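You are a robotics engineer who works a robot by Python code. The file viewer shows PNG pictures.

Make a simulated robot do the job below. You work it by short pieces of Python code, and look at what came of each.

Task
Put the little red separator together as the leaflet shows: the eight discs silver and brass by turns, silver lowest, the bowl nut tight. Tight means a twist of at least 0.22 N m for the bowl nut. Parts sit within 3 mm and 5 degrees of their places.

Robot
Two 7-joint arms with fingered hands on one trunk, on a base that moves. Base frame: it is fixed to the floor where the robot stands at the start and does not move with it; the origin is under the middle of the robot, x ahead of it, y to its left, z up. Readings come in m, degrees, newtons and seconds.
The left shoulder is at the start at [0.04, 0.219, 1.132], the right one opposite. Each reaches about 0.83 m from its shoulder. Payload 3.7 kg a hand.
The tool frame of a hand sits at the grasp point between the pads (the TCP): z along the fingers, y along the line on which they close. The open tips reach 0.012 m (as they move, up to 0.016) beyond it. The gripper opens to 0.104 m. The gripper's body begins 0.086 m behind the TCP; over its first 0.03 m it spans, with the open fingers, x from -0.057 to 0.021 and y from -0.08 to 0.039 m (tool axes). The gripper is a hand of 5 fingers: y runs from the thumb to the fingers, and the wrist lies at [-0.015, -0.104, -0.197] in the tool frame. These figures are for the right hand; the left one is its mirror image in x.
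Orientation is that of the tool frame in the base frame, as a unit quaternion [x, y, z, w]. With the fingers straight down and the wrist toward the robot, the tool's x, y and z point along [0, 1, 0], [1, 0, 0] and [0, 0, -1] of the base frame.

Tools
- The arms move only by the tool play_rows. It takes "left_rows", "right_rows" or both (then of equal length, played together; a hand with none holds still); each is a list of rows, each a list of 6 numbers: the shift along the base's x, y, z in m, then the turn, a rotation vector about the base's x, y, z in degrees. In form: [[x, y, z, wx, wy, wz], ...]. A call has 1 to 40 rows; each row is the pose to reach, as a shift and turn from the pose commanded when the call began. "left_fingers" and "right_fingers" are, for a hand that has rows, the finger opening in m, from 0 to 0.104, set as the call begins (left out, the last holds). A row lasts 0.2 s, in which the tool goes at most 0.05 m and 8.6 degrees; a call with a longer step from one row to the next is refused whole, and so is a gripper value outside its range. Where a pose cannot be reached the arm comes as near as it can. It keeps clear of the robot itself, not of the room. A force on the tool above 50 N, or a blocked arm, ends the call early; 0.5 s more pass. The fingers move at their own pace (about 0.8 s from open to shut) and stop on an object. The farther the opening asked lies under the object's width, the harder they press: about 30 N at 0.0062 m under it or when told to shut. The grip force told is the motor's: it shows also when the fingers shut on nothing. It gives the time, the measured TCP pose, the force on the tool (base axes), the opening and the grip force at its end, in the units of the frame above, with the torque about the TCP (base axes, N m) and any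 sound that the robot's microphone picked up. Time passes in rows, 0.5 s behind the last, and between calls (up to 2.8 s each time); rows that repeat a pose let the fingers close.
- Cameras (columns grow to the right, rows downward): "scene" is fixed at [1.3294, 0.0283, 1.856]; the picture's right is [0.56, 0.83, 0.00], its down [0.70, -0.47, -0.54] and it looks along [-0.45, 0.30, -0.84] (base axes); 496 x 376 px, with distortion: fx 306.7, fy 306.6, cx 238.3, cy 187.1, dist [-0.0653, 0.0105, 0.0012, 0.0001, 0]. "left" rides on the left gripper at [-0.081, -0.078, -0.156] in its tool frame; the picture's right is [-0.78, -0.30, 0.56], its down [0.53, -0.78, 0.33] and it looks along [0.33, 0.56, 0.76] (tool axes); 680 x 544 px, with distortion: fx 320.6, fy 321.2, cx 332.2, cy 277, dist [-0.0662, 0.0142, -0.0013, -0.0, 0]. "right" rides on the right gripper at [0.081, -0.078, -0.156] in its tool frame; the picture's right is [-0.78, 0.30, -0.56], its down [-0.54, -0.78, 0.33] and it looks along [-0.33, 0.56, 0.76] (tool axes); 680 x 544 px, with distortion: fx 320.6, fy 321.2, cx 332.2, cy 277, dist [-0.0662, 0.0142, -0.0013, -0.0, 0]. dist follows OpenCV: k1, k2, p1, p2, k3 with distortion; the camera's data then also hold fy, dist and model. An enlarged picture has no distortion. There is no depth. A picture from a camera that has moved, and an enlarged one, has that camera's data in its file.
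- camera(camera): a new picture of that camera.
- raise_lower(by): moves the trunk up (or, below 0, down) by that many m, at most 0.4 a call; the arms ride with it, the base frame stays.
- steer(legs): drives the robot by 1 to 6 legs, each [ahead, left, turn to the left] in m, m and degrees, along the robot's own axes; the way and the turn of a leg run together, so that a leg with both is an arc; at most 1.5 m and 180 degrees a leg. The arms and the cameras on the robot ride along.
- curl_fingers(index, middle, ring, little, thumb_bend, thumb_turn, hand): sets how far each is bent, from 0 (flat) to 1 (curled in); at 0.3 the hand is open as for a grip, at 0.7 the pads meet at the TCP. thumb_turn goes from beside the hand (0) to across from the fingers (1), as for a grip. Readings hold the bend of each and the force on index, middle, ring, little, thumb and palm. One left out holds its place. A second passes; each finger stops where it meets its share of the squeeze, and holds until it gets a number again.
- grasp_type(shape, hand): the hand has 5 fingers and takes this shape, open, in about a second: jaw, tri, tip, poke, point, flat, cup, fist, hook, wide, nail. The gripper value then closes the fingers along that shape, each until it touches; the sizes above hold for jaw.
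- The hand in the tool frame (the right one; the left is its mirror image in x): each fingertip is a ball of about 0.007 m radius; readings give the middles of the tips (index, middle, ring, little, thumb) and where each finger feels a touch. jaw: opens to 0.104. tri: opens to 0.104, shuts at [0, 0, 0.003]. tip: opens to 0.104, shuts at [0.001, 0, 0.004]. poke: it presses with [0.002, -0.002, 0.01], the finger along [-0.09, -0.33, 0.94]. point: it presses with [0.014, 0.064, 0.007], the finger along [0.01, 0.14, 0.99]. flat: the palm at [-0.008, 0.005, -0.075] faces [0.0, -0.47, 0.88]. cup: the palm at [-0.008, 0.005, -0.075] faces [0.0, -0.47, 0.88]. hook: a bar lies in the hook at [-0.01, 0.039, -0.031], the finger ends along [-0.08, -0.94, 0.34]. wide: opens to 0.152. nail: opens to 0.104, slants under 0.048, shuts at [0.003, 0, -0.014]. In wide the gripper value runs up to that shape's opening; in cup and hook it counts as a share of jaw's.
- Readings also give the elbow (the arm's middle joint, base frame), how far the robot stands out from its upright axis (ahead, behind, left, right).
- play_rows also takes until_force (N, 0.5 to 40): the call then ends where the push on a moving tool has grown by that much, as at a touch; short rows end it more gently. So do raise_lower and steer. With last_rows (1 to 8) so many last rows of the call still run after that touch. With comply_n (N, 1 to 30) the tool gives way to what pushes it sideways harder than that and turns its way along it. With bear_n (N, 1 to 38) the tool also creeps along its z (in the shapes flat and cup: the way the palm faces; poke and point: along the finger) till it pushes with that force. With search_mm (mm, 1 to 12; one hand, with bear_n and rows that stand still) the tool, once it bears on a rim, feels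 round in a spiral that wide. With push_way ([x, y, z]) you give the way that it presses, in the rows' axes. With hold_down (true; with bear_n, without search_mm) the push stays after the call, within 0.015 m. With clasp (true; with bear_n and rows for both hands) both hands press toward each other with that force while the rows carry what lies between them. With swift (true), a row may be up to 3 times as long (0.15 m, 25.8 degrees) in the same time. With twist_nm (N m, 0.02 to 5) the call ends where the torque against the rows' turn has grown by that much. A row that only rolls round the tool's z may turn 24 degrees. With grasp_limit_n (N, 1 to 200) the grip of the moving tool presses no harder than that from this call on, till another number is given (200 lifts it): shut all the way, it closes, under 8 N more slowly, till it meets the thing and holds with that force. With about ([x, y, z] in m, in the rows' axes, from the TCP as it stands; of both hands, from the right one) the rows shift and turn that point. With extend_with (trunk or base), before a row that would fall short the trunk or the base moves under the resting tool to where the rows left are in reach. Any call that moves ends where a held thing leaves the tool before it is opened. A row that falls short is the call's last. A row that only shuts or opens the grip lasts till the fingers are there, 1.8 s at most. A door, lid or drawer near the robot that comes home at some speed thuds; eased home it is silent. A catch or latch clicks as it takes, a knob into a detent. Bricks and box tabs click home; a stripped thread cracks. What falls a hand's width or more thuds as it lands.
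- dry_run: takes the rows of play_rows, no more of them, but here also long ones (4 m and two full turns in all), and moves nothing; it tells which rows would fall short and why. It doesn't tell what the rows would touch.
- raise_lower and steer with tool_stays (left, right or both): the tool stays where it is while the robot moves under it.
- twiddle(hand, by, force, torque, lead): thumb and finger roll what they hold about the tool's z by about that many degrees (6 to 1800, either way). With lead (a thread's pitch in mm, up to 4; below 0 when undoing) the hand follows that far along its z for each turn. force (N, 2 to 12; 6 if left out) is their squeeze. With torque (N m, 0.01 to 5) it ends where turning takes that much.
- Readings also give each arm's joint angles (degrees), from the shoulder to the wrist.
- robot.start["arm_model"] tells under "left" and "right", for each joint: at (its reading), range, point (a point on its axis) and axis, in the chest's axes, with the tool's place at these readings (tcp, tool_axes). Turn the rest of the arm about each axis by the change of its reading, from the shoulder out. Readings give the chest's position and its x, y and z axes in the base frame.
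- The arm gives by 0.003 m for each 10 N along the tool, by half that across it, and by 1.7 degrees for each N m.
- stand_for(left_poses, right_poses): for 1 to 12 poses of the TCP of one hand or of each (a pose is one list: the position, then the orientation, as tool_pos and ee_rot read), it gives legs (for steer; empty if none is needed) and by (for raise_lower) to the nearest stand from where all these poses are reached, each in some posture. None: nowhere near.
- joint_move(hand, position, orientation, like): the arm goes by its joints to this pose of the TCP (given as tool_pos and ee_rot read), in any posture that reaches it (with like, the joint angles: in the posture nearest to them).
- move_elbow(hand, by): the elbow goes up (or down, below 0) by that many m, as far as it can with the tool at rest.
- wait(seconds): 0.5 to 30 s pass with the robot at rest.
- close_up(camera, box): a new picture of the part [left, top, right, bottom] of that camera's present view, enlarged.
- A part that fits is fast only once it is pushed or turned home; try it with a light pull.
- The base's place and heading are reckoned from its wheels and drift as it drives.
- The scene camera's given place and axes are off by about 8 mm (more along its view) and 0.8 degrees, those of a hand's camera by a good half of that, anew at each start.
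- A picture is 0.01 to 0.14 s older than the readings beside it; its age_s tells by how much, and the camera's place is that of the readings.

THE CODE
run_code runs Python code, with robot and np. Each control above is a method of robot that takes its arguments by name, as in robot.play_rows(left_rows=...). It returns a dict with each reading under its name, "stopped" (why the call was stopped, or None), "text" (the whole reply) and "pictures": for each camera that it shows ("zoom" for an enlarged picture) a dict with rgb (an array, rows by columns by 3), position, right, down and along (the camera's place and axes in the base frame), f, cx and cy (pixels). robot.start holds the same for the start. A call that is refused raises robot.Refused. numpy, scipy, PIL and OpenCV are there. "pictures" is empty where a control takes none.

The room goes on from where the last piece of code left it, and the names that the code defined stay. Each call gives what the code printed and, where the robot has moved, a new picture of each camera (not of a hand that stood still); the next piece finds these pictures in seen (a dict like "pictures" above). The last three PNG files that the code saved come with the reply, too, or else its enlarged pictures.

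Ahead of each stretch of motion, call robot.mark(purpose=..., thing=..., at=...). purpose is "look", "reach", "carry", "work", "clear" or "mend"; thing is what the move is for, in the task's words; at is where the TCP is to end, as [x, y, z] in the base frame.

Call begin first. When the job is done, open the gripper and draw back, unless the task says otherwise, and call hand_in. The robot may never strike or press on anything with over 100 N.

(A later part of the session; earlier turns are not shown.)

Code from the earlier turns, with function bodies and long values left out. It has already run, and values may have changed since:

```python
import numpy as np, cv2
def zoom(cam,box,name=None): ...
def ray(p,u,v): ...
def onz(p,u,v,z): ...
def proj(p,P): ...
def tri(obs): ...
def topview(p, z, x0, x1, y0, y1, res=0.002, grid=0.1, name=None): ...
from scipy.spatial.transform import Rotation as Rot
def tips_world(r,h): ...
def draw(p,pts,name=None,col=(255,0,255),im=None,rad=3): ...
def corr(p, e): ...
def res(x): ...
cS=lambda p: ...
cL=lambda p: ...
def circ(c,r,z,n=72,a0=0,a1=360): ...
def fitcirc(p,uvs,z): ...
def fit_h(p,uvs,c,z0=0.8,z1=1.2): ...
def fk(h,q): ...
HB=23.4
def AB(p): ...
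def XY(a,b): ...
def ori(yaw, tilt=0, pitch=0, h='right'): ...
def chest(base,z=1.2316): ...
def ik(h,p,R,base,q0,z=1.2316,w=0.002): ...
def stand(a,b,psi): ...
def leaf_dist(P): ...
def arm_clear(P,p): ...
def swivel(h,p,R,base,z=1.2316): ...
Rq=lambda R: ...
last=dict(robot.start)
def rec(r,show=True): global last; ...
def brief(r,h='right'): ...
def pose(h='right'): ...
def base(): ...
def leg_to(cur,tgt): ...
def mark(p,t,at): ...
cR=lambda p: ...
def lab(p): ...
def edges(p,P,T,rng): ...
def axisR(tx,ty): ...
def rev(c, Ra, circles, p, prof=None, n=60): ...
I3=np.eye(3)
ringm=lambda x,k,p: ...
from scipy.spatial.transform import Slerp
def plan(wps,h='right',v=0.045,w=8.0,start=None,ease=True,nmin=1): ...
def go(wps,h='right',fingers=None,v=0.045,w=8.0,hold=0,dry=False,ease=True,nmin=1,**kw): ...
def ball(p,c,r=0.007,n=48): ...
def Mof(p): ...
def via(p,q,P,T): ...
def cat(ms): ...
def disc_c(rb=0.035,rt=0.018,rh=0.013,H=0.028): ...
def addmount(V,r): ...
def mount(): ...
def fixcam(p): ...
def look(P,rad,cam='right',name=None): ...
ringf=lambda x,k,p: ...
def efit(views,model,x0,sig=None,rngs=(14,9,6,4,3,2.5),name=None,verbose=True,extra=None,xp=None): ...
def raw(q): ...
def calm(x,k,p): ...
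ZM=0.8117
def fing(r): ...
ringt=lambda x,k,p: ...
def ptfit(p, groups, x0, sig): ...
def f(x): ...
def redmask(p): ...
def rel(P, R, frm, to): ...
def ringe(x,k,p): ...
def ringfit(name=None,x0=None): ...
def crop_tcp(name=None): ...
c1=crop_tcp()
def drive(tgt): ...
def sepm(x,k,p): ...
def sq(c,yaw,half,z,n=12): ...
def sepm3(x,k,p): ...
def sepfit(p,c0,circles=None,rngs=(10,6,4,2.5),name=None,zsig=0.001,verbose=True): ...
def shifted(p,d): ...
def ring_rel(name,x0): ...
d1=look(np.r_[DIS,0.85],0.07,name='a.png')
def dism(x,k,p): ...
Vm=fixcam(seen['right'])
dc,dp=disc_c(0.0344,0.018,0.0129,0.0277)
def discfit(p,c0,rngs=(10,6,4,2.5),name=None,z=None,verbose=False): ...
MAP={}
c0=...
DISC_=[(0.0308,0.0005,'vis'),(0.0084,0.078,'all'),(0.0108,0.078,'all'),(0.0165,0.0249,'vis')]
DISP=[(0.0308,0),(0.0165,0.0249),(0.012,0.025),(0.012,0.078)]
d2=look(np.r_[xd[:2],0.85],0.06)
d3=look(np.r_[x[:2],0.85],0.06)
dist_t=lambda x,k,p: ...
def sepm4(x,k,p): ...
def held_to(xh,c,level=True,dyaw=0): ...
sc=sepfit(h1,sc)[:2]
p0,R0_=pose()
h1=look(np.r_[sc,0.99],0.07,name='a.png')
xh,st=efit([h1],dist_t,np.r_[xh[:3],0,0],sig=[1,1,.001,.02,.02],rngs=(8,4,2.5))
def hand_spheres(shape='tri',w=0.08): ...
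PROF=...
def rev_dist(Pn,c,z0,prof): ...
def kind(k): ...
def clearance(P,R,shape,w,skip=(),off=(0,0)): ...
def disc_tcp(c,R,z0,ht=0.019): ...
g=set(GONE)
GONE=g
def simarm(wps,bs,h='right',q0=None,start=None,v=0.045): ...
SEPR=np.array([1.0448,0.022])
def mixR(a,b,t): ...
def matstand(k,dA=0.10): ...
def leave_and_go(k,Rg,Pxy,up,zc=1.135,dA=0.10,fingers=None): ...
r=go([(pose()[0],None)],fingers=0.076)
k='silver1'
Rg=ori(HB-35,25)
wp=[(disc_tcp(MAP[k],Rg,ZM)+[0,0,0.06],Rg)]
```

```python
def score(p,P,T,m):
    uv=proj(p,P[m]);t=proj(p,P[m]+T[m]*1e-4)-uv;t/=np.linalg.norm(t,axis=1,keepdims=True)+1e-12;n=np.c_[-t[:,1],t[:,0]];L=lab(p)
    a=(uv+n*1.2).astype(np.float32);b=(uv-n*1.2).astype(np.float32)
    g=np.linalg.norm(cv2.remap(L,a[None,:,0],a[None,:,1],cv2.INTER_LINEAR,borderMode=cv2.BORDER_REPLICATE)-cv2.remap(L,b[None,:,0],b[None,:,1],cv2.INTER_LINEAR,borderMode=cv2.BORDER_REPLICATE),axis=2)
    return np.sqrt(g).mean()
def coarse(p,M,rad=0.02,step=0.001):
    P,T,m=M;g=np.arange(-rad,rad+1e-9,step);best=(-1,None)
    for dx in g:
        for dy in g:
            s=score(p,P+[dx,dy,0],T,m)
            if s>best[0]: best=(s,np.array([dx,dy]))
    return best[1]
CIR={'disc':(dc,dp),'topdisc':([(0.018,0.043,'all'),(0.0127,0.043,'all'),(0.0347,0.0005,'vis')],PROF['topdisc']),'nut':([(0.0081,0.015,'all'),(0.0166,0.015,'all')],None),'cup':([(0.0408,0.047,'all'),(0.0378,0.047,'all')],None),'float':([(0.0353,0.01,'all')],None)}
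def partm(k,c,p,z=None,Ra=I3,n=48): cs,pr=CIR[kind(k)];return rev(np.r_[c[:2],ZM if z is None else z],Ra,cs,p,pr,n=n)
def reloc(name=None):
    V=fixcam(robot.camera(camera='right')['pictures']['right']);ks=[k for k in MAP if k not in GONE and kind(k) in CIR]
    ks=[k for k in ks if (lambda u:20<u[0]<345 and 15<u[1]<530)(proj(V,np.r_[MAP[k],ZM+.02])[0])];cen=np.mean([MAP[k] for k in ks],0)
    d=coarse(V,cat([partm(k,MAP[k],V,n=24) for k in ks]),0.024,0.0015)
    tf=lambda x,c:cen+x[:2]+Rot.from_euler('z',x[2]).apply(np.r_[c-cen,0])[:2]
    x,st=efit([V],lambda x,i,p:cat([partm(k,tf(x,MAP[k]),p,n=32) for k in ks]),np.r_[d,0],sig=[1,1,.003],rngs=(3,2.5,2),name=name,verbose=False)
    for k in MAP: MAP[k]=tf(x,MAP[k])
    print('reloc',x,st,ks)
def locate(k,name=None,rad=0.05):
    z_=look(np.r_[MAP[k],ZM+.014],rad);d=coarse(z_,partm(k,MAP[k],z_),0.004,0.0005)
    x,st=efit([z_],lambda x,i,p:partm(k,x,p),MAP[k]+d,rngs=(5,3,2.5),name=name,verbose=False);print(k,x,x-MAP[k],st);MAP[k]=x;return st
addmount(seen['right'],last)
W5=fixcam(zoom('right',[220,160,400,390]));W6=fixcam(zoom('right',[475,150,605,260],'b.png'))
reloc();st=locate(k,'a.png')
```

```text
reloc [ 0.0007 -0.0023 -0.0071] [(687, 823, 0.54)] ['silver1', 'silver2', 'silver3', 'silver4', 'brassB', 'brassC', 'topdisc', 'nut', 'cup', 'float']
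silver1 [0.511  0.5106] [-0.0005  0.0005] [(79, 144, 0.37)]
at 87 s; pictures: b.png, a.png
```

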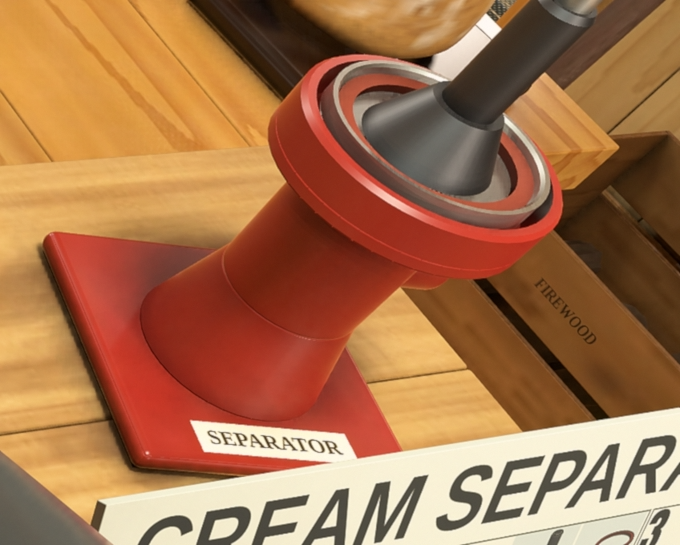

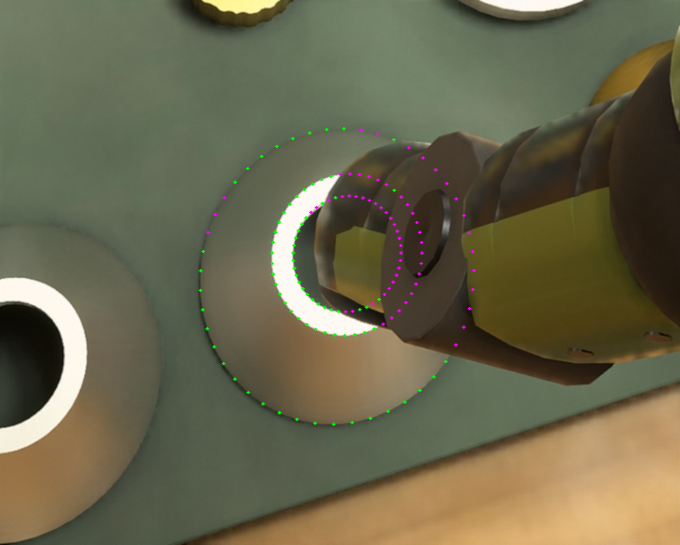

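```python
Pg=disc_tcp(MAP[k],Rg,ZM)
p0,_=pose()
r=go([(Pg+[0,0,0.12],Rg),(Pg,Rg)],v=0.04);fing(r)
print(pose()[0]-Pg);st=locate(k,'a.png');print(pose()[0]-disc_tcp(MAP[k],Rg,ZM))
```

```text
t 89.1 stop: None | pos [0.5104 0.51   0.8308] F [-0.1 -0.2  0.2] w 0.0762 gf 0.1
   q [  82.1   -0.4 -125.9  105.5 -142.1   90.    -3.1] elbow AB [-0.027  0.651] 1.1614 base [0.1804, 0.2578, 33.5] chest z 1.2175
[0.1, 0.0, 0.0, 0.1, 0.0, 0.0] [0.0089, 0.0453, 0.0036] [-0.0096, 0.0449, 0.0043] [-0.0005, -0.0457, 0.0035] None
[-0.0003  0.0008  0.0001]
silver1 [0.5117 0.5123] [0.0006 0.0016] [(127, 144, 0.41)]
[-0.001  -0.0008  0.0001]
at 89 s; pictures: scene, right, a.png
```

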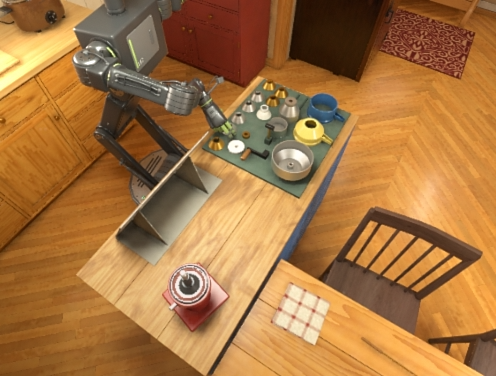

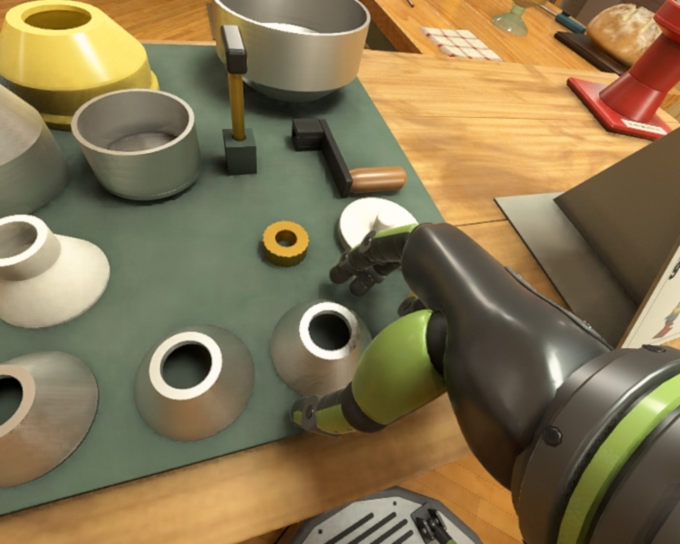

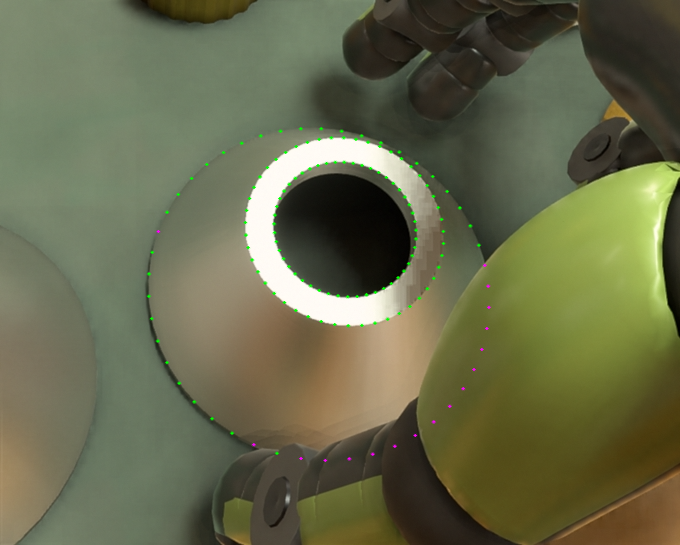

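```python
W7=fixcam(zoom('right',[200,10,430,280]))
def heldfit(k,x0,name=None,rngs=(12,8,4,2.5),zs=0.002):
    z_=look(np.array(x0[:3])+[0,0,.014],0.045)
    x,st=efit([z_],lambda x,i,p:partm(k,x,p,x[2],axisR(x[3],x[4])),x0,sig=[1,1,zs,.1,.1],rngs=rngs,name=name,verbose=False)
    print('held',x[:3],'tilt',np.degrees(x[3:]).round(1),'rel tcp',x[:3]-pose()[0],st);return x,st
r=go([(disc_tcp(MAP[k],Rg,ZM),Rg)],fingers=0.04,grasp_limit_n=6);fing(r)
xh,_=heldfit(k,np.r_[MAP[k],ZM,0,0],'a.png')
mark('carry','first silver disc',[*SEPR,0.968])
p0,_=pose()
r=go([(p0+[0,0,0.02],Rg)],v=0.008);fing(r)
xh,_=heldfit(k,xh+np.r_[pose()[0]-p0,0,0],'b.png')
```

```text
t 89.8 stop: None | pos [0.5129 0.5105 0.8311] F [ 0.  -1.   1.8] w 0.0518 gf 2.9
   q [  82.4   -0.1 -125.5  105.2 -141.6   89.3   -3.8] elbow AB [-0.029  0.65 ] 1.1612 base [0.1804, 0.2578, 33.5] chest z 1.2175
[0.0, 1.9, 0.0, 0.0, 2.0, 0.1] [0.0098, 0.0312, 0.0044] [-0.0096, 0.0324, 0.0038] [0.0001, -0.0333, 0.0033] [None, [-0.0092, 0.0276, 0.0073], None, None, [-0.0011, -0.0281, 0.0064]]
held [0.514  0.5124 0.8112] tilt [ 0.1 -0.2] rel tcp [ 0.0011  0.0019 -0.0199] [(125, 144, 0.41)]
t 91.2 stop: stopped in row 4 (right hand): the held thing left the tool; the commanded pose is now the measured one | pos [0.5127 0.5103 0.8491] F [ 0.  -0.5  0. ] w 0.04 gf 0.1
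   q [  84.4    0.6 -124.   107.5 -139.9   90.5   -4.4] elbow AB [-0.022  0.653] 1.1752 base [0.1804, 0.2578, 33.5] chest z 1.2175
[0.0, 0.0, 0.0, 0.0, 0.0, 0.0] [0.0082, 0.0276, 0.004] [-0.0094, 0.0266, 0.0042] [0.0003, -0.0262, 0.0018] None
held [0.5134 0.5121 0.8288] tilt [0.1 0.9] rel tcp [ 0.0007  0.0018 -0.0203] [(30, 144, 0.69)]
at 91 s; pictures: scene, right, a.png, b.png
```

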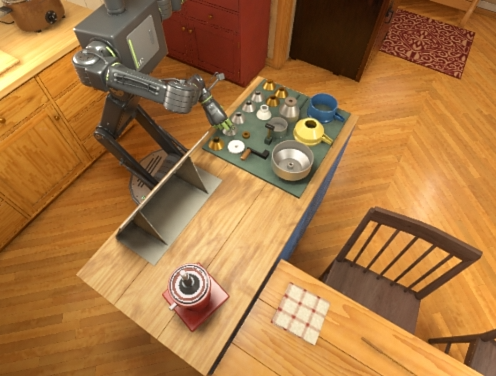

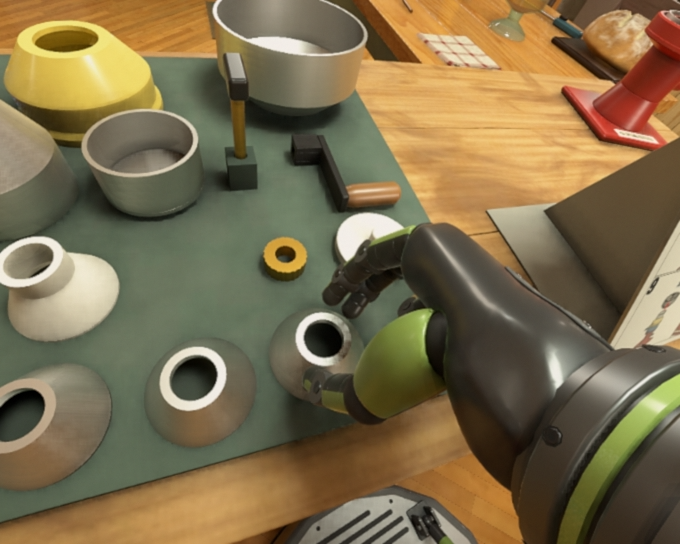

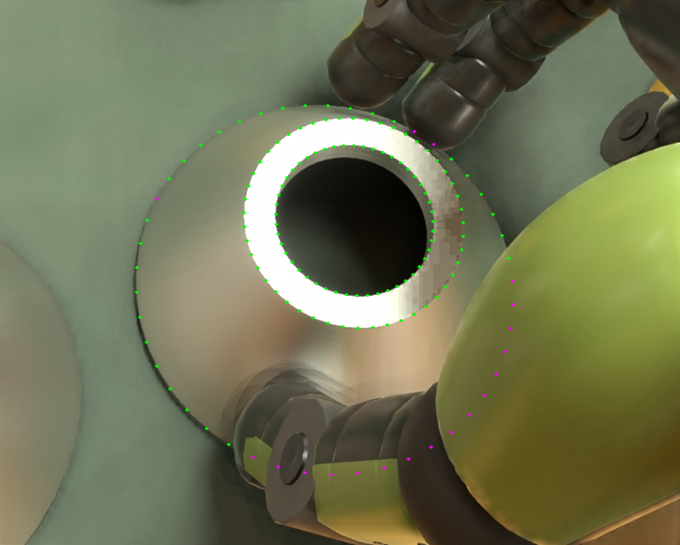

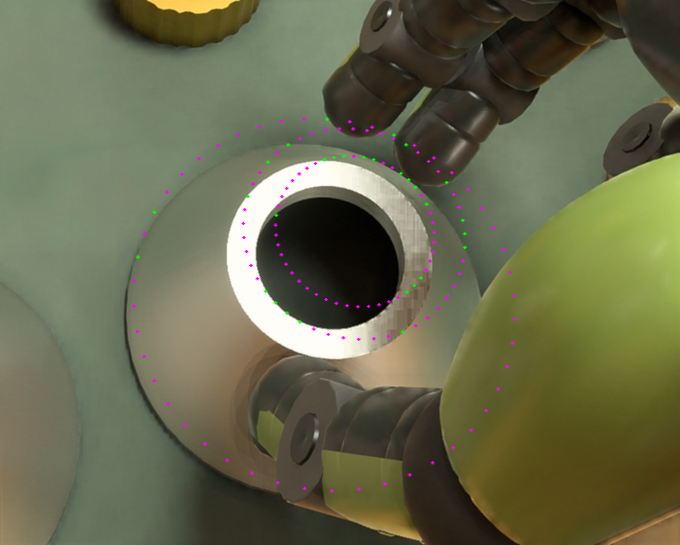

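```python
mark('mend','first silver disc',Pg)
st=locate(k)
Pg=disc_tcp(MAP[k],Rg,ZM,0.018)
r=go([(Pg,Rg)],fingers=0.072,v=0.005);fing(r)
r=go([(pose()[0],None)],fingers=0.0,grasp_limit_n=12,hold=1);fing(r);print(r.get('right_mean force'))
xh,_=heldfit(k,np.r_[MAP[k],ZM,0,0],'a.png')
```

```text
silver1 [0.5156 0.5137] [0.004  0.0014] [(128, 144, 0.38)]
t 92.8 stop: None | pos [0.5155 0.5131 0.8298] F [-0.5 -0.2 -0.4] w 0.0699 gf 0.1
   q [  82.2    0.  -125.7  104.5 -141.8   88.7   -4.2] elbow AB [-0.023  0.647] 1.1647 base [0.1804, 0.2578, 33.5] chest z 1.2175
[0.1, 0.0, 0.0, 0.0, 0.0, 0.1] [0.0085, 0.0425, 0.0044] [-0.009, 0.0422, 0.0033] [0.0001, -0.0435, 0.0022] None
t 94.3 stop: None | pos [0.5142 0.5127 0.8302] F [-0.8 -0.3  2.4] w 0.0494 gf 5.1
   q [  82.3    0.  -125.6  104.6 -141.8   88.7   -4.2] elbow AB [-0.023  0.647] 1.1647 base [0.1804, 0.2578, 33.5] chest z 1.2175
[1.7, 1.8, 0.0, 0.0, 3.9, 0.0] [0.0088, 0.0304, 0.0044] [-0.0088, 0.0343, 0.0035] [0.0009, -0.0338, 0.0031] [[0.0069, 0.0245, 0.007], [-0.0077, 0.0298, 0.0079], None, None, [-0.0022, -0.0285, 0.0058]]
[0.07, -0.09, 0.37]
held [0.5157 0.5144 0.8117] tilt [ 0.  -0.2] rel tcp [ 0.0015  0.0017 -0.0185] [(123, 144, 0.42)]
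at 94 s; pictures: scene, right, a.png
```

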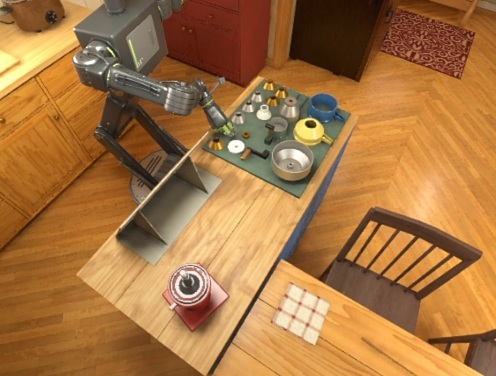

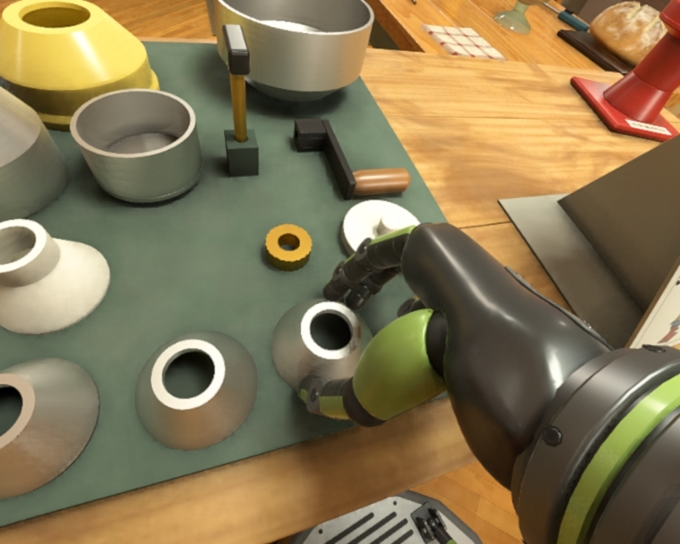

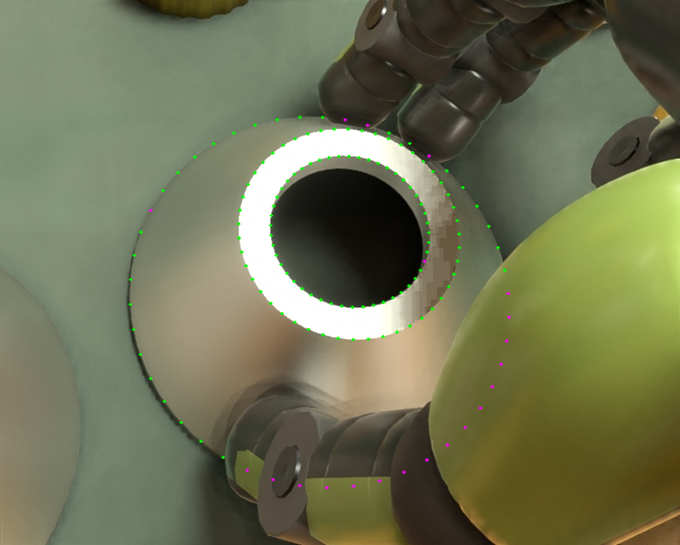

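```python
p0,_=pose()
r=go([(p0+[0,0,0.005],Rg)],v=0.0013,ease=False,hold=1);fing(r);print(r.get('right_mean force'))
z_=look(np.array(xh[:3])+[0,0,.014],0.045)
for z0 in(0,0.005):
    x,st=efit([z_],lambda x,i,p:partm(k,x,p,x[2],axisR(x[3],x[4])),xh+[0,0,z0,0,0],sig=[1,1,1,.1,.1],rngs=(12,8,4,2.5),name='a.png')
```

```text
t 96.1 stop: None | pos [0.5154 0.5104 0.8345] F [-1.9  0.5  2.5] w 0.0443 gf 4.3
   q [  82.7    0.  -125.6  105.3 -141.7   89.7   -4. ] elbow AB [-0.027  0.65 ] 1.1658 base [0.1804, 0.2578, 33.5] chest z 1.2175
[2.1, 1.6, 0.1, 0.0, 4.3, 0.0] [0.0087, 0.026, 0.0044] [-0.0094, 0.0295, 0.0036] [0.0007, -0.0304, 0.0033] [[0.0082, 0.0223, 0.0061], [-0.0076, 0.0269, 0.0091], None, None, [-0.001, -0.0251, 0.0061]]
None
fit [ 0.5169  0.5132  0.8114  0.0016 -0.0014] [(124, 144, 0.41)]
fit [ 0.5169  0.5132  0.8114  0.0017 -0.0013] [(125, 144, 0.41)]
at 96 s; pictures: scene, right, a.png
```

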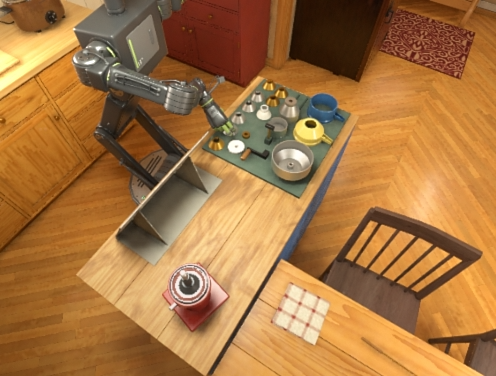

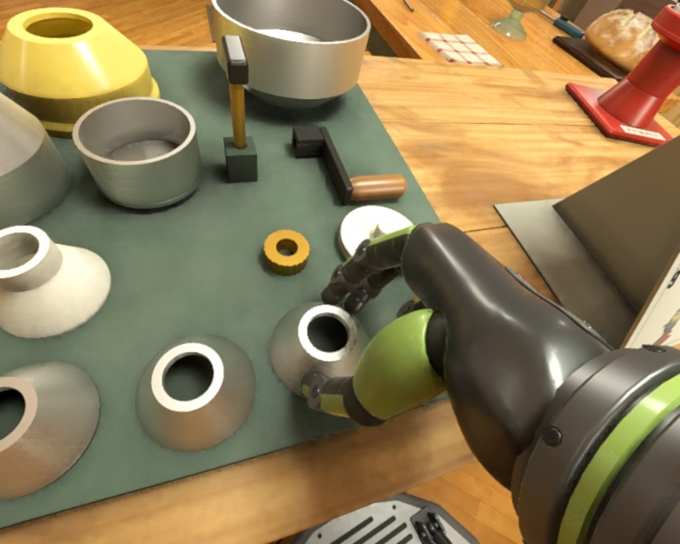

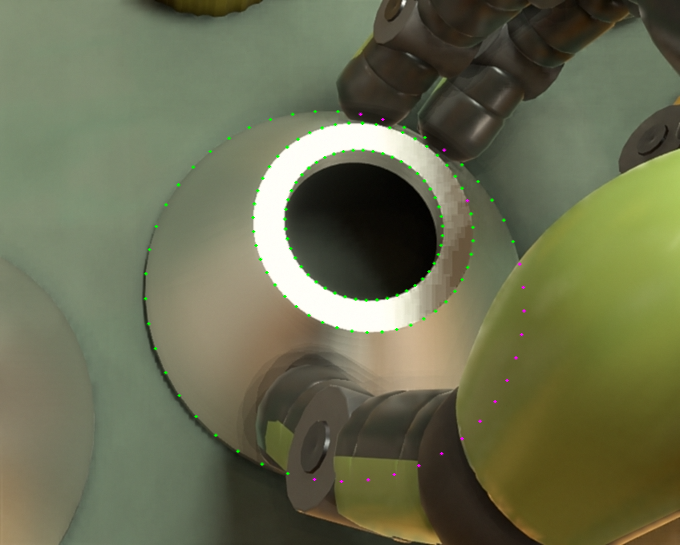

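```python
r=rec(robot.wait(seconds=1.5));fing(r);print(r.get('right_mean force'),r['right_moment'])
z_=look(np.array(xh[:3])+[0,0,.004],0.02);
zz=zoom('right',[0,330,130,500],'a.png')
zz=zoom('right',[120,325,270,455],'b.png')
```

```text
t 97.6 stop: None | pos [0.5155 0.5102 0.8345] F [ 0.4 -0.3  3.9] w 0.0442 gf 5.0
   q [  82.7    0.  -125.6  105.3 -141.7   89.7   -4. ] elbow AB [-0.024  0.65 ] 1.1661 base [0.1804, 0.2578, 33.5] chest z 1.2175
[2.0, 2.3, 0.1, 0.0, 4.7, 0.0] [0.0087, 0.026, 0.0044] [-0.0094, 0.0295, 0.0036] [0.0013, -0.0313, 0.0029] [[0.0076, 0.0208, 0.0061], [-0.0072, 0.0273, 0.01], None, None, [0.0, -0.0258, 0.0056]]
[-0.61, 0.12, 2.53] [-0.02, -0.01, 0.0]
at 98 s; pictures: scene, a.png, b.png
```

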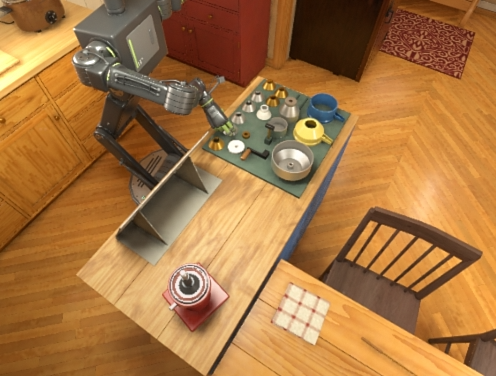

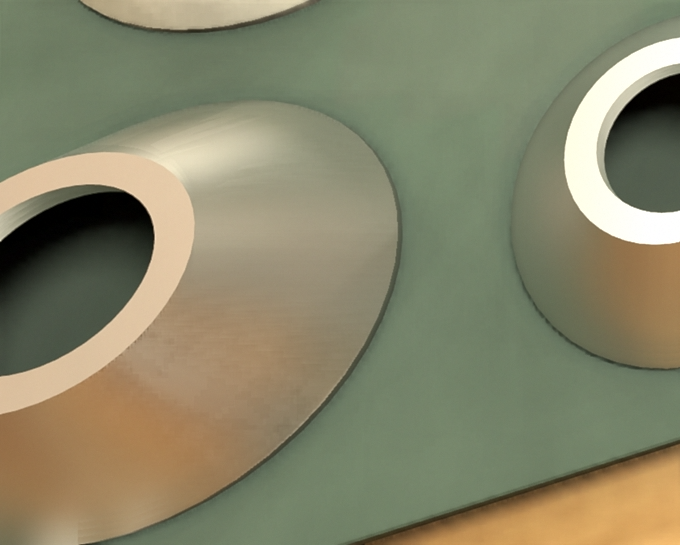

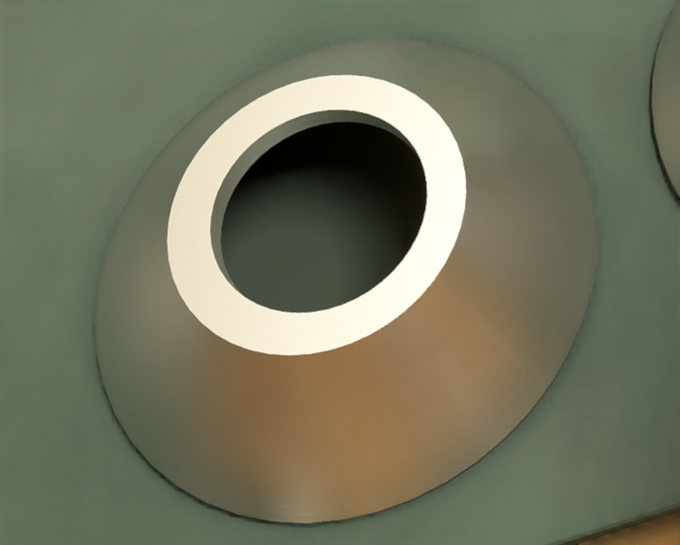

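```python
r=rec(robot.wait(seconds=2.0));fing(r);print(r.get('right_mean force'),r['right_moment'])
```

```text
t 99.6 stop: None | pos [0.5154 0.51   0.8348] F [-1.1 -0.7  3.3] w 0.0427 gf 4.3
   q [  82.8    0.  -125.6  105.4 -141.7   89.6   -4. ] elbow AB [-0.024  0.65 ] 1.1661 base [0.1804, 0.2578, 33.5] chest z 1.2175
[1.8, 2.1, 0.1, 0.0, 4.7, 0.1] [0.0087, 0.026, 0.0044] [-0.0094, 0.0295, 0.0036] [0.0013, -0.0313, 0.0029] [[0.0081, 0.0208, 0.0061], [-0.0085, 0.0267, 0.0103], None, None, [-0.0006, -0.0257, 0.0051]]
[-0.69, -0.47, 3.53] [-0.02, 0.0, 0.01]
at 100 s; pictures: scene
```

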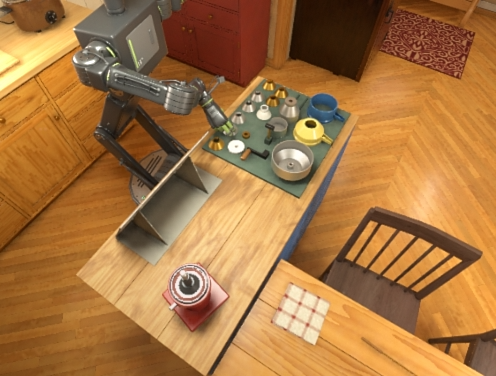

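```python
def on_toolx(p,u,v,x):
    o,d=ray(p,u,v);p_,R_=p['tcp'];o=R_.T@(o-p_);d=R_.T@d;return (o+d*(x-o[0])/d[0]).round(4)
zc_=fixcam(zoom('right',[280,210,460,440],'a.png'))
for n,uv,x_ in[('thumb IP',(303,432),.009),('idx DIP',(388,124),.0095),('idx PIP',(425,52),.011),('mid DIP',(457,232),-.001),('mid PIP',(470,128),-.001)]:
    pass
print('w=.083 tip shape',on_toolx(c0,265,415,.009),on_toolx(c0,367,68,.009),on_toolx(c0,414,32,.011),'curled',on_toolx(c0,416,207,-.001),on_toolx(c0,434,112,-.001))
print('w=.018 tri',on_toolx(d3,388,337,.009),on_toolx(d3,413,91,.0175),on_toolx(d3,487,16,.019))
print('w=.06 tri',on_toolx(d2,438,423,.009))
print(last['right_fingertips'])
```

```text
Traceback (most recent call last):
  File "code81", line 7, in <module>
    print('w=.083 tip shape',on_toolx(c0,265,415,.009),on_toolx(c0,367,68,.009),on_toolx(c0,414,32,.011),'curled',on_toolx(c0,416,207,-.001),on_toolx(c0,434,112,-.001))
                             ~~~~~~~~^^^^^^^^^^^^^^^^^
  File "code81", line 3, in on_toolx
    o,d=ray(p,u,v);p_,R_=p['tcp'];o=R_.T@(o-p_);d=R_.T@d;return (o+d*(x-o[0])/d[0]).round(4)
        ~~~^^^^^^^
  File "code6", line 3, in ray
    fx=p['f']; fy=p.get('fy',fx)
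       ~^^^^^
IndexError: only integers, slices (`:`), ellipsis (`...`), numpy.newaxis (`None`) and integer or boolean arrays are valid indices
at 100 s; pictures: a.png
```

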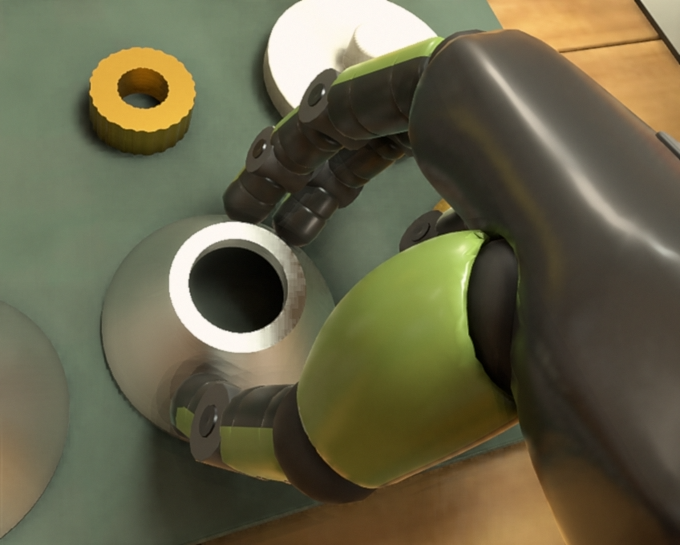

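```python
print('w=.083 tip shape',on_toolx(c1,265,415,.009),on_toolx(c1,367,68,.009),on_toolx(c1,414,32,.011),'curled',on_toolx(c1,416,207,-.001),on_toolx(c1,434,112,-.001))
print('w=.018 tri',on_toolx(d3,388,337,.009),on_toolx(d3,413,91,.0175),on_toolx(d3,487,16,.019))
print('w=.06 tri',on_toolx(d2,438,423,.009))
print('now',on_toolx(zc_,209,420,.009),on_toolx(zc_,260,148,.0175),on_toolx(zc_,317,94,.019),'ring PIP',on_toolx(zc_,422,229,-.017))
print(last['right_fingertips'])
```

```text
w=.083 tip shape [ 0.009  -0.0484 -0.02  ] [ 0.009   0.0431 -0.0126] [ 0.011   0.0433 -0.0342] curled [-0.001  -0.0002 -0.0367] [-0.001   0.0268 -0.0338]
w=.018 tri [ 0.009  -0.0291 -0.0201] [ 0.0175  0.0205 -0.0127] [ 0.019   0.0285 -0.0357]
w=.06 tri [ 0.009  -0.0445 -0.0207]
now [ 0.009  -0.0381 -0.019 ] [ 0.0175  0.0327 -0.0133] [ 0.019   0.0383 -0.0371] ring PIP [-0.017   0.0188 -0.0423]
[[0.0087, 0.026, 0.0044], [-0.0094, 0.0295, 0.0036], [-0.0248, -0.006, -0.0597], [-0.0359, -0.008, -0.066], [0.0013, -0.0313, 0.0029]]
at 100 s; pictures: none, as the robot has not moved
```

```python
def hand_spheres(shape='tri',w=0.08):
    S=[]
    def chain(pts,r,n=3):
        for a,b in zip(pts[:-1],pts[1:]):
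            for t in np.linspace(0,1,n+1): S.append((*(np.array(a)*(1-t)+np.array(b)*t),r))
    yt=w/2+0.007
    def ext(x,xm,dz=0):
        dip=(x,0.011+0.78*yt,-0.013+dz);chain([(xm,0.030,-0.070+dz),((x+xm)/2,0.022+0.56*yt,-0.036+dz),dip],0.0095);chain([dip,(x,yt,0.004+dz)],0.007)
    def curl(x,xm,dz=0): chain([(xm,0.028,-0.070+dz),(x,0.023,-0.033+dz),(x,-0.003,-0.036+dz),(x,-0.006,-0.052+dz)],0.0095)
    if shape=='tri': ext(.0085,.011);ext(-.0085,-.009);curl(-.026,-.029,-.006);curl(-.041,-.047,-.016)
    elif shape=='tip': ext(0,.011);curl(-.010,-.009);curl(-.026,-.029,-.006);curl(-.041,-.047,-.016)
    else: ext(.006,.011);ext(-.011,-.009);ext(-.028,-.029,-.004);ext(-.043,-.047,-.022)
    ip=(0,-0.017-0.7*yt,-0.02);chain([(0,-yt,0.003),ip],0.0075);chain([ip,(0.001,-0.027-0.45*yt,-0.046)],0.010);chain([(0.003,-0.028-0.3*yt,-0.060),(0.005,-0.03,-0.085)],0.018)
    for x_ in(0.005,-0.018,-0.041): chain([(x_,0.022,-0.080),(x_,-0.02,-0.10),(x_*.6-.006,-0.055,-0.125)],0.017)
    chain([(-.015,-.06,-.135),(-.015,-.104,-.197)],0.042);chain([(.081,-.078,-.156),(.09,-.09,-.175)],0.026)
    return np.array(S)
st=locate('topdisc','a.png');st=locate('silver2');st=locate(k)
for y in(-60,-45,-35,-20,0,20):
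    R=ori(HB+y,25);print(y,'set',clearance(disc_tcp(MAP['topdisc'],R,ZM+0.021),R,'tri',0.072,skip=('topdisc','silver1')),'rim',clearance(disc_tcp(MAP['topdisc'],R,ZM,0.016),R,'tri',0.086,skip=('topdisc','silver1')))
Pt=disc_tcp(MAP['topdisc'],Rg,ZM+0.024)
simarm([(pose()[0]+[0,0,.06],Rg),(Pt+[0,0,.04],Rg),(Pt,Rg)],base())
go([(pose()[0]+[0,0,.06],Rg),(Pt+[0,0,.04],Rg),(Pt,Rg)],dry=True)
```

```text
topdisc [0.5246 0.6939] [ 0.0011 -0.0027] [(57, 129, 0.66)]
silver2 [0.4788 0.5838] [0.0006 0.0005] [(138, 144, 0.44)]
silver1 [0.5167 0.5131] [ 0.0011 -0.0005] [(126, 144, 0.34)]
-60 set (np.float64(0.0241), 'cup') rim (np.float64(0.0189), 'brassB')
-45 set (np.float64(0.0202), 'cup') rim (np.float64(0.0138), 'cup')
-35 set (np.float64(0.0184), 'cup') rim (np.float64(0.0117), 'cup')
-20 set (np.float64(0.0153), 'cup') rim (np.float64(0.0035), 'silver3')
0 set (np.float64(0.0154), 'cup') rim (np.float64(-0.0005), 'silver3')
20 set (np.float64(0.0151), 'cup') rim (np.float64(0.002), 'cup')
arm axis to leaflet 0.152 at 0 / 11 ik err 0.0 q end [  77.  -23. -117.   54. -132.   76.  -32.] elbow [-0.14  0.59] 1.15
11 rows: every row is in reach
at 100 s; pictures: scene, a.png
```

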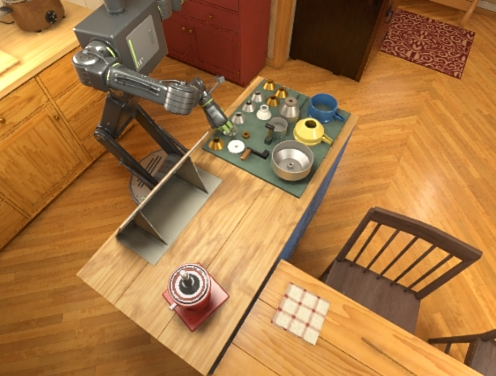

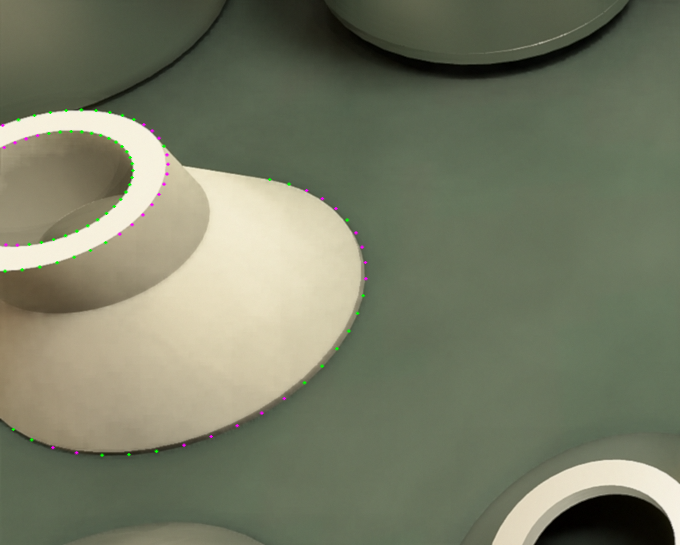

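```python
MAP['topdisc']=np.array([0.5241,0.6950])
Pg=disc_tcp(MAP[k],Rg,ZM,0.0165)
r=go([(Pg,Rg)],fingers=0.070,v=0.002,ease=False);fing(r)
Pt=disc_tcp(MAP['topdisc'],Rg,ZM+0.021+0.003,0.0165)
def hop_rows(Pg,Pt,R0_,R1,top):
    return [(Pg+[0,0,0.03],R0_),(np.r_[Pg[:2]*.8+Pt[:2]*.2,top],mixR(R0_,R1,.2)),(np.r_[Pg[:2]*.1+Pt[:2]*.9,top],R1),(Pt+[0,0,0.016],R1),(Pt,R1)]
r=go([(pose()[0],None)],fingers=0.0,grasp_limit_n=1.5);fing(r)
mark('carry','first silver disc',Pt)
if r['right_width']>0.045 and min(r['right_finger forces'][4],sum(r['right_finger forces'][:2]))>0.4:
    r=go(hop_rows(pose()[0],Pt,Rg,Rg,ZM+0.0165+0.062),v=0.036);fing(r)
    z_=look(Pt,0.06,name='a.png')
```

```text
t 100.9 stop: None | pos [0.5158 0.5129 0.8272] F [-1.3 -0.7  1.9] w 0.0696 gf 0.0
   q [  82.    -0.2 -125.8  103.8 -141.9   88.6   -4.4] elbow AB [-0.027  0.649] 1.1629 base [0.1804, 0.2578, 33.5] chest z 1.2175
[0.0, 2.6, 0.0, 0.0, 0.0, 0.1] [0.0086, 0.0414, 0.0041] [-0.0075, 0.0435, 0.0033] [-0.0007, -0.0436, 0.0036] [None, [-0.0127, 0.0447, 0.0125], None, None, None]
t 102.2 stop: None | pos [0.5157 0.5132 0.8272] F [ 0.  -1.1  2.3] w 0.0544 gf 1.4
   q [  82.    -0.2 -125.8  103.8 -141.9   88.6   -4.4] elbow AB [-0.027  0.649] 1.1629 base [0.1804, 0.2578, 33.5] chest z 1.2175
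[0.9, 2.6, 0.0, 0.0, 1.0, 0.1] [0.0092, 0.0324, 0.0041] [-0.008, 0.0367, 0.0037] [0.0004, -0.0357, 0.0033] [[0.0083, 0.0272, 0.0077], [-0.0111, 0.0346, 0.0112], None, None, [-0.0014, -0.0291, 0.0066]]
t 103.2 stop: stopped in row 3 (right hand): the held thing left the tool; the commanded pose is now the measured one | pos [0.5153 0.5129 0.8429] F [ 0.1  0.4 -0.1] w 0.0419 gf 0.0
   q [  83.8    0.4 -124.4  105.9 -140.3   89.5   -4.9] elbow AB [-0.024  0.651] 1.1719 base [0.1804, 0.2578, 33.5] chest z 1.2175
[0.1, 0.0, 0.0, 0.0, 0.1, 0.1] [0.0091, 0.0256, 0.0032] [-0.0079, 0.0301, 0.0045] [0.0001, -0.0281, 0.003] None
at 103 s; pictures: scene, right, a.png
```

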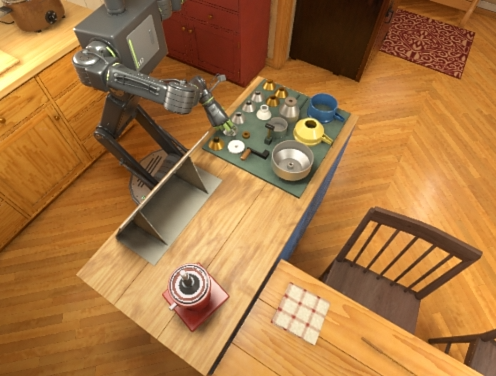

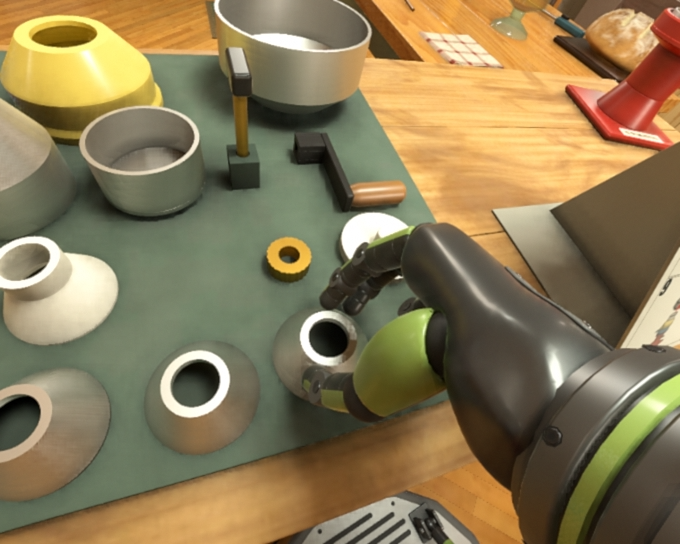

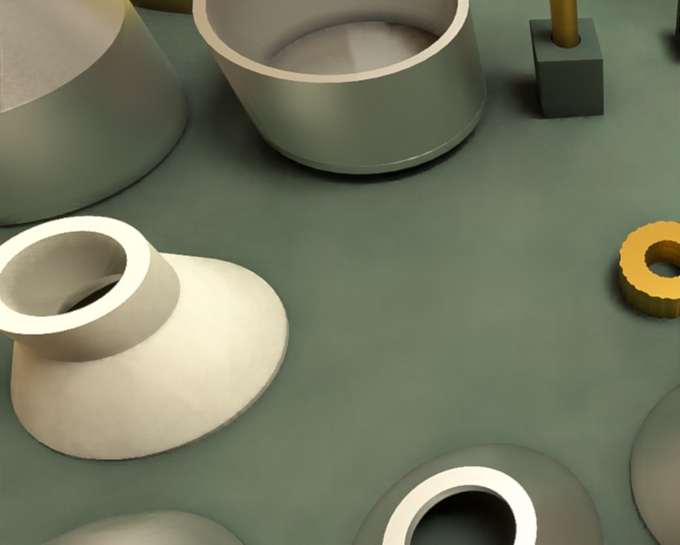

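```python
st=locate(k)
DH=0.0277
def hook_tcp(c,R,ztop,r,d,yt=0.014):
    yh=R[:,1]*[1,1,0];yh/=np.linalg.norm(yh);return np.r_[c[:2],ztop-d]+r*yh-R@np.array([0,-yt,0.003])
Rk=ori(HB+5,0,15)
print(clearance(hook_tcp(MAP[k],Rk,ZM+DH,.006,.0065),Rk,'tri',0.014,skip=(k,)),clearance(hook_tcp(MAP['topdisc'],Rk,ZM+DH+.026,.006,.0065),Rk,'tri',0.014,skip=(k,'topdisc')))
Ph=hook_tcp(MAP[k],Rk,ZM+DH,-0.002,-0.018)
mark('mend','first silver disc',hook_tcp(MAP[k],Rk,ZM+DH,.006,.0065))
p0,R0_=pose()
wp=[(p0+[0,0,0.02],mixR(R0_,Rk,0.1)),(Ph,Rk)]
if go(wp,dry=True):
    r=go(wp,fingers=0.014,grasp_limit_n=2);fing(r)
    st=locate(k,'a.png');print(tips_world(last,'right')[4]-np.r_[MAP[k],ZM+DH])
```

```text
silver1 [0.5168 0.5138] [0.0001 0.0006] [(123, 144, 0.47)]
(np.float64(0.0222), 'nut') (np.float64(0.0269), 'hood')
8 rows: every row is in reach
t 105.4 stop: None | pos [0.528  0.5196 0.8638] F [ 0.9  0.3 -1. ] w 0.0142 gf 0.0
   q [  89.8   -0.9 -128.3  108.3 -148.    86.8  -45.4] elbow AB [-0.032  0.654] 1.2035 base [0.1804, 0.2578, 33.5] chest z 1.2176
[0.1, 0.1, 0.0, 0.1, 0.0, 0.0] [0.0096, 0.0136, 0.0044] [-0.0075, 0.0144, 0.0048] [0.0, -0.0141, 0.0024] None
silver1 [0.5179 0.5174] [0.001  0.0037] [(107, 131, 0.41)]
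[-0.0013 -0.0041  0.0185]
at 105 s; pictures: scene, right, a.png
```

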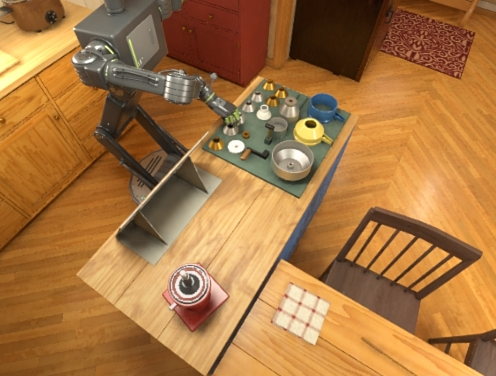

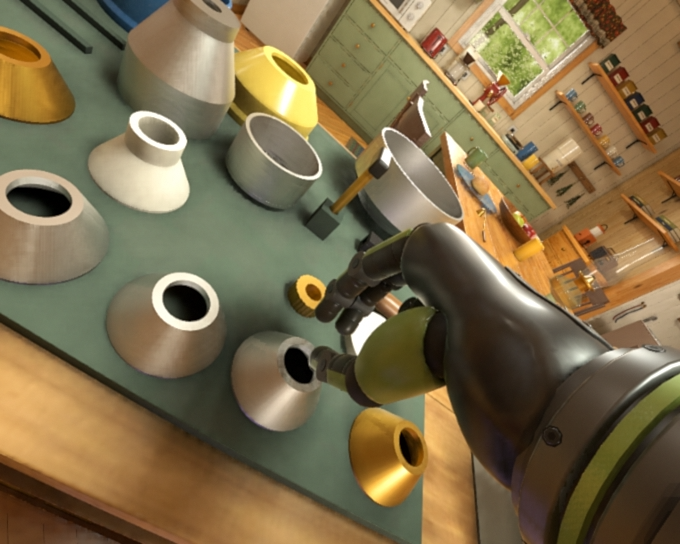

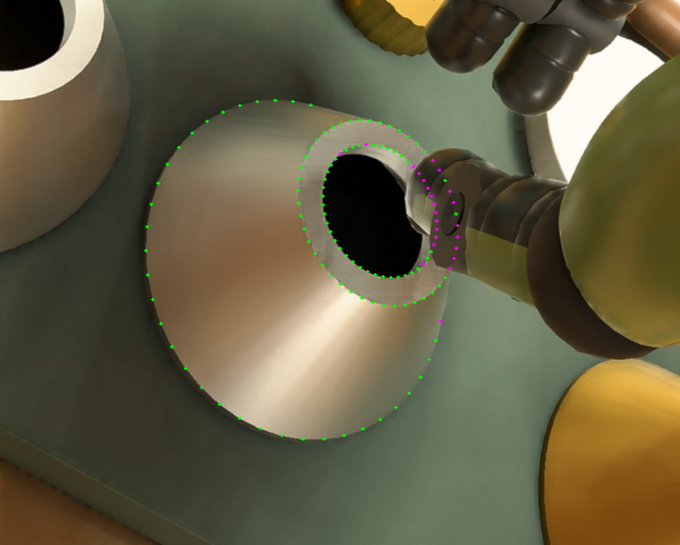

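```python
CIR['distr']=(DISC_,DISP)
OBS=[]
def nominal(q):
    t,M=mount();p_,R_=q['tcp'];p=dict(q);p['position']=p_+R_@t;p['right'],p['down'],p['along']=(R_@M).T;return p
def addobs(q,oid,kd,c0,z=None,rad=0.006,cs=None,pr=None,minfrac=0.45):
    if cs is None: cs,pr=CIR[kd]
    z0=ZM if z is None else z
    m_=lambda x,i,p:rev(np.r_[x[:2],z0+x[2]],I3,cs,p,pr,n=40)
    d=coarse(q,m_(np.r_[c0[:2],0],0,q),rad,0.0006)
    x,st=efit([q],m_,np.r_[c0[:2]+d,0],sig=[1,1,.0003],rngs=(5,3,2.5),verbose=False)
    P,T,m=m_(x,0,q);e,n,ok=edges(q,P,T,2.0);good=ok&m&(np.abs(((proj(q,P)-e)*n).sum(1))<1.3)
    rh=np.repeat(np.array([(r_,h_) for r_,h_,_ in cs]),40,axis=0)
    print(oid,x[:2],st,good.sum())
    if good.sum()>minfrac*m.sum(): OBS.append(dict(q={k_:v for k_,v in q.items() if k_ not in('rgb','_lab')},oid=oid,kd=kd,uv=e[good],rh=rh[good],c=x[:2],z=z))
for kk in('silver1','silver2','silver3','nut','topdisc','brassA','cup'):
    q=look(np.r_[MAP[kk],ZM+.02],0.05);addobs(q,'s3'+kk+('b' if kk=='silver1' else ''),kind(kk),MAP[kk])
for q in(W5,W7,zc_): addobs(q,'s3nut','nut',MAP['nut'])
addobs(W5,'s3float','float',MAP['float'])
addobs(z_,'s3nut','nut',MAP['nut']);addobs(z_,'s3topdisc','topdisc',MAP['topdisc'])
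addobs(zc_,'s3silver1a','disc',[0.5167,0.5131])
for q in(d1,d2): addobs(q,'s2distr','distr',[0.5555,0.6195])
addobs(d1,'s2nut','nut',[0.5833,0.5536]);addobs(d1,'s2topdisc','topdisc',[0.5224,0.6989])
```

```text
s3silver1b [0.5177 0.5174] [(91, 109, 0.38)] 91
s3silver2 [0.4799 0.5859] [(108, 111, 0.34)] 108
s3silver3 [0.4465 0.6666] [(88, 109, 0.39)] 88
s3nut [0.5836 0.5515] [(65, 80, 0.56)] 68
s3topdisc [0.5253 0.6966] [(78, 106, 0.56)] 78
s3brassA [0.5509 0.4204] [(105, 106, 0.39)] 105
s3cup [0.6411 0.6772] [(40, 80, 0.5)] 41
s3nut [0.5835 0.5496] [(80, 80, 0.33)] 80
s3nut [0.5832 0.5508] [(80, 80, 0.32)] 80
s3nut [0.583  0.5493] [(79, 80, 0.39)] 80
s3float [0.6152 0.4759] [(40, 40, 0.42)] 40
s3nut [0.5819 0.5494] [(48, 80, 0.36)] 48
s3topdisc [0.523 0.694] [(74, 109, 0.6)] 83
s3silver1a [0.5168 0.5132] [(104, 120, 0.3)] 104
s2distr [0.5555 0.619 ] [(141, 142, 0.17)] 142
s2distr [0.556  0.6203] [(133, 142, 0.54)] 136
s2nut [0.5836 0.5526] [(72, 80, 0.45)] 73
s2topdisc [0.5227 0.6972] [(84, 120, 0.6)] 92
at 105 s; pictures: 271_zoom.png, 273_zoom.png, 275_zoom.png
```

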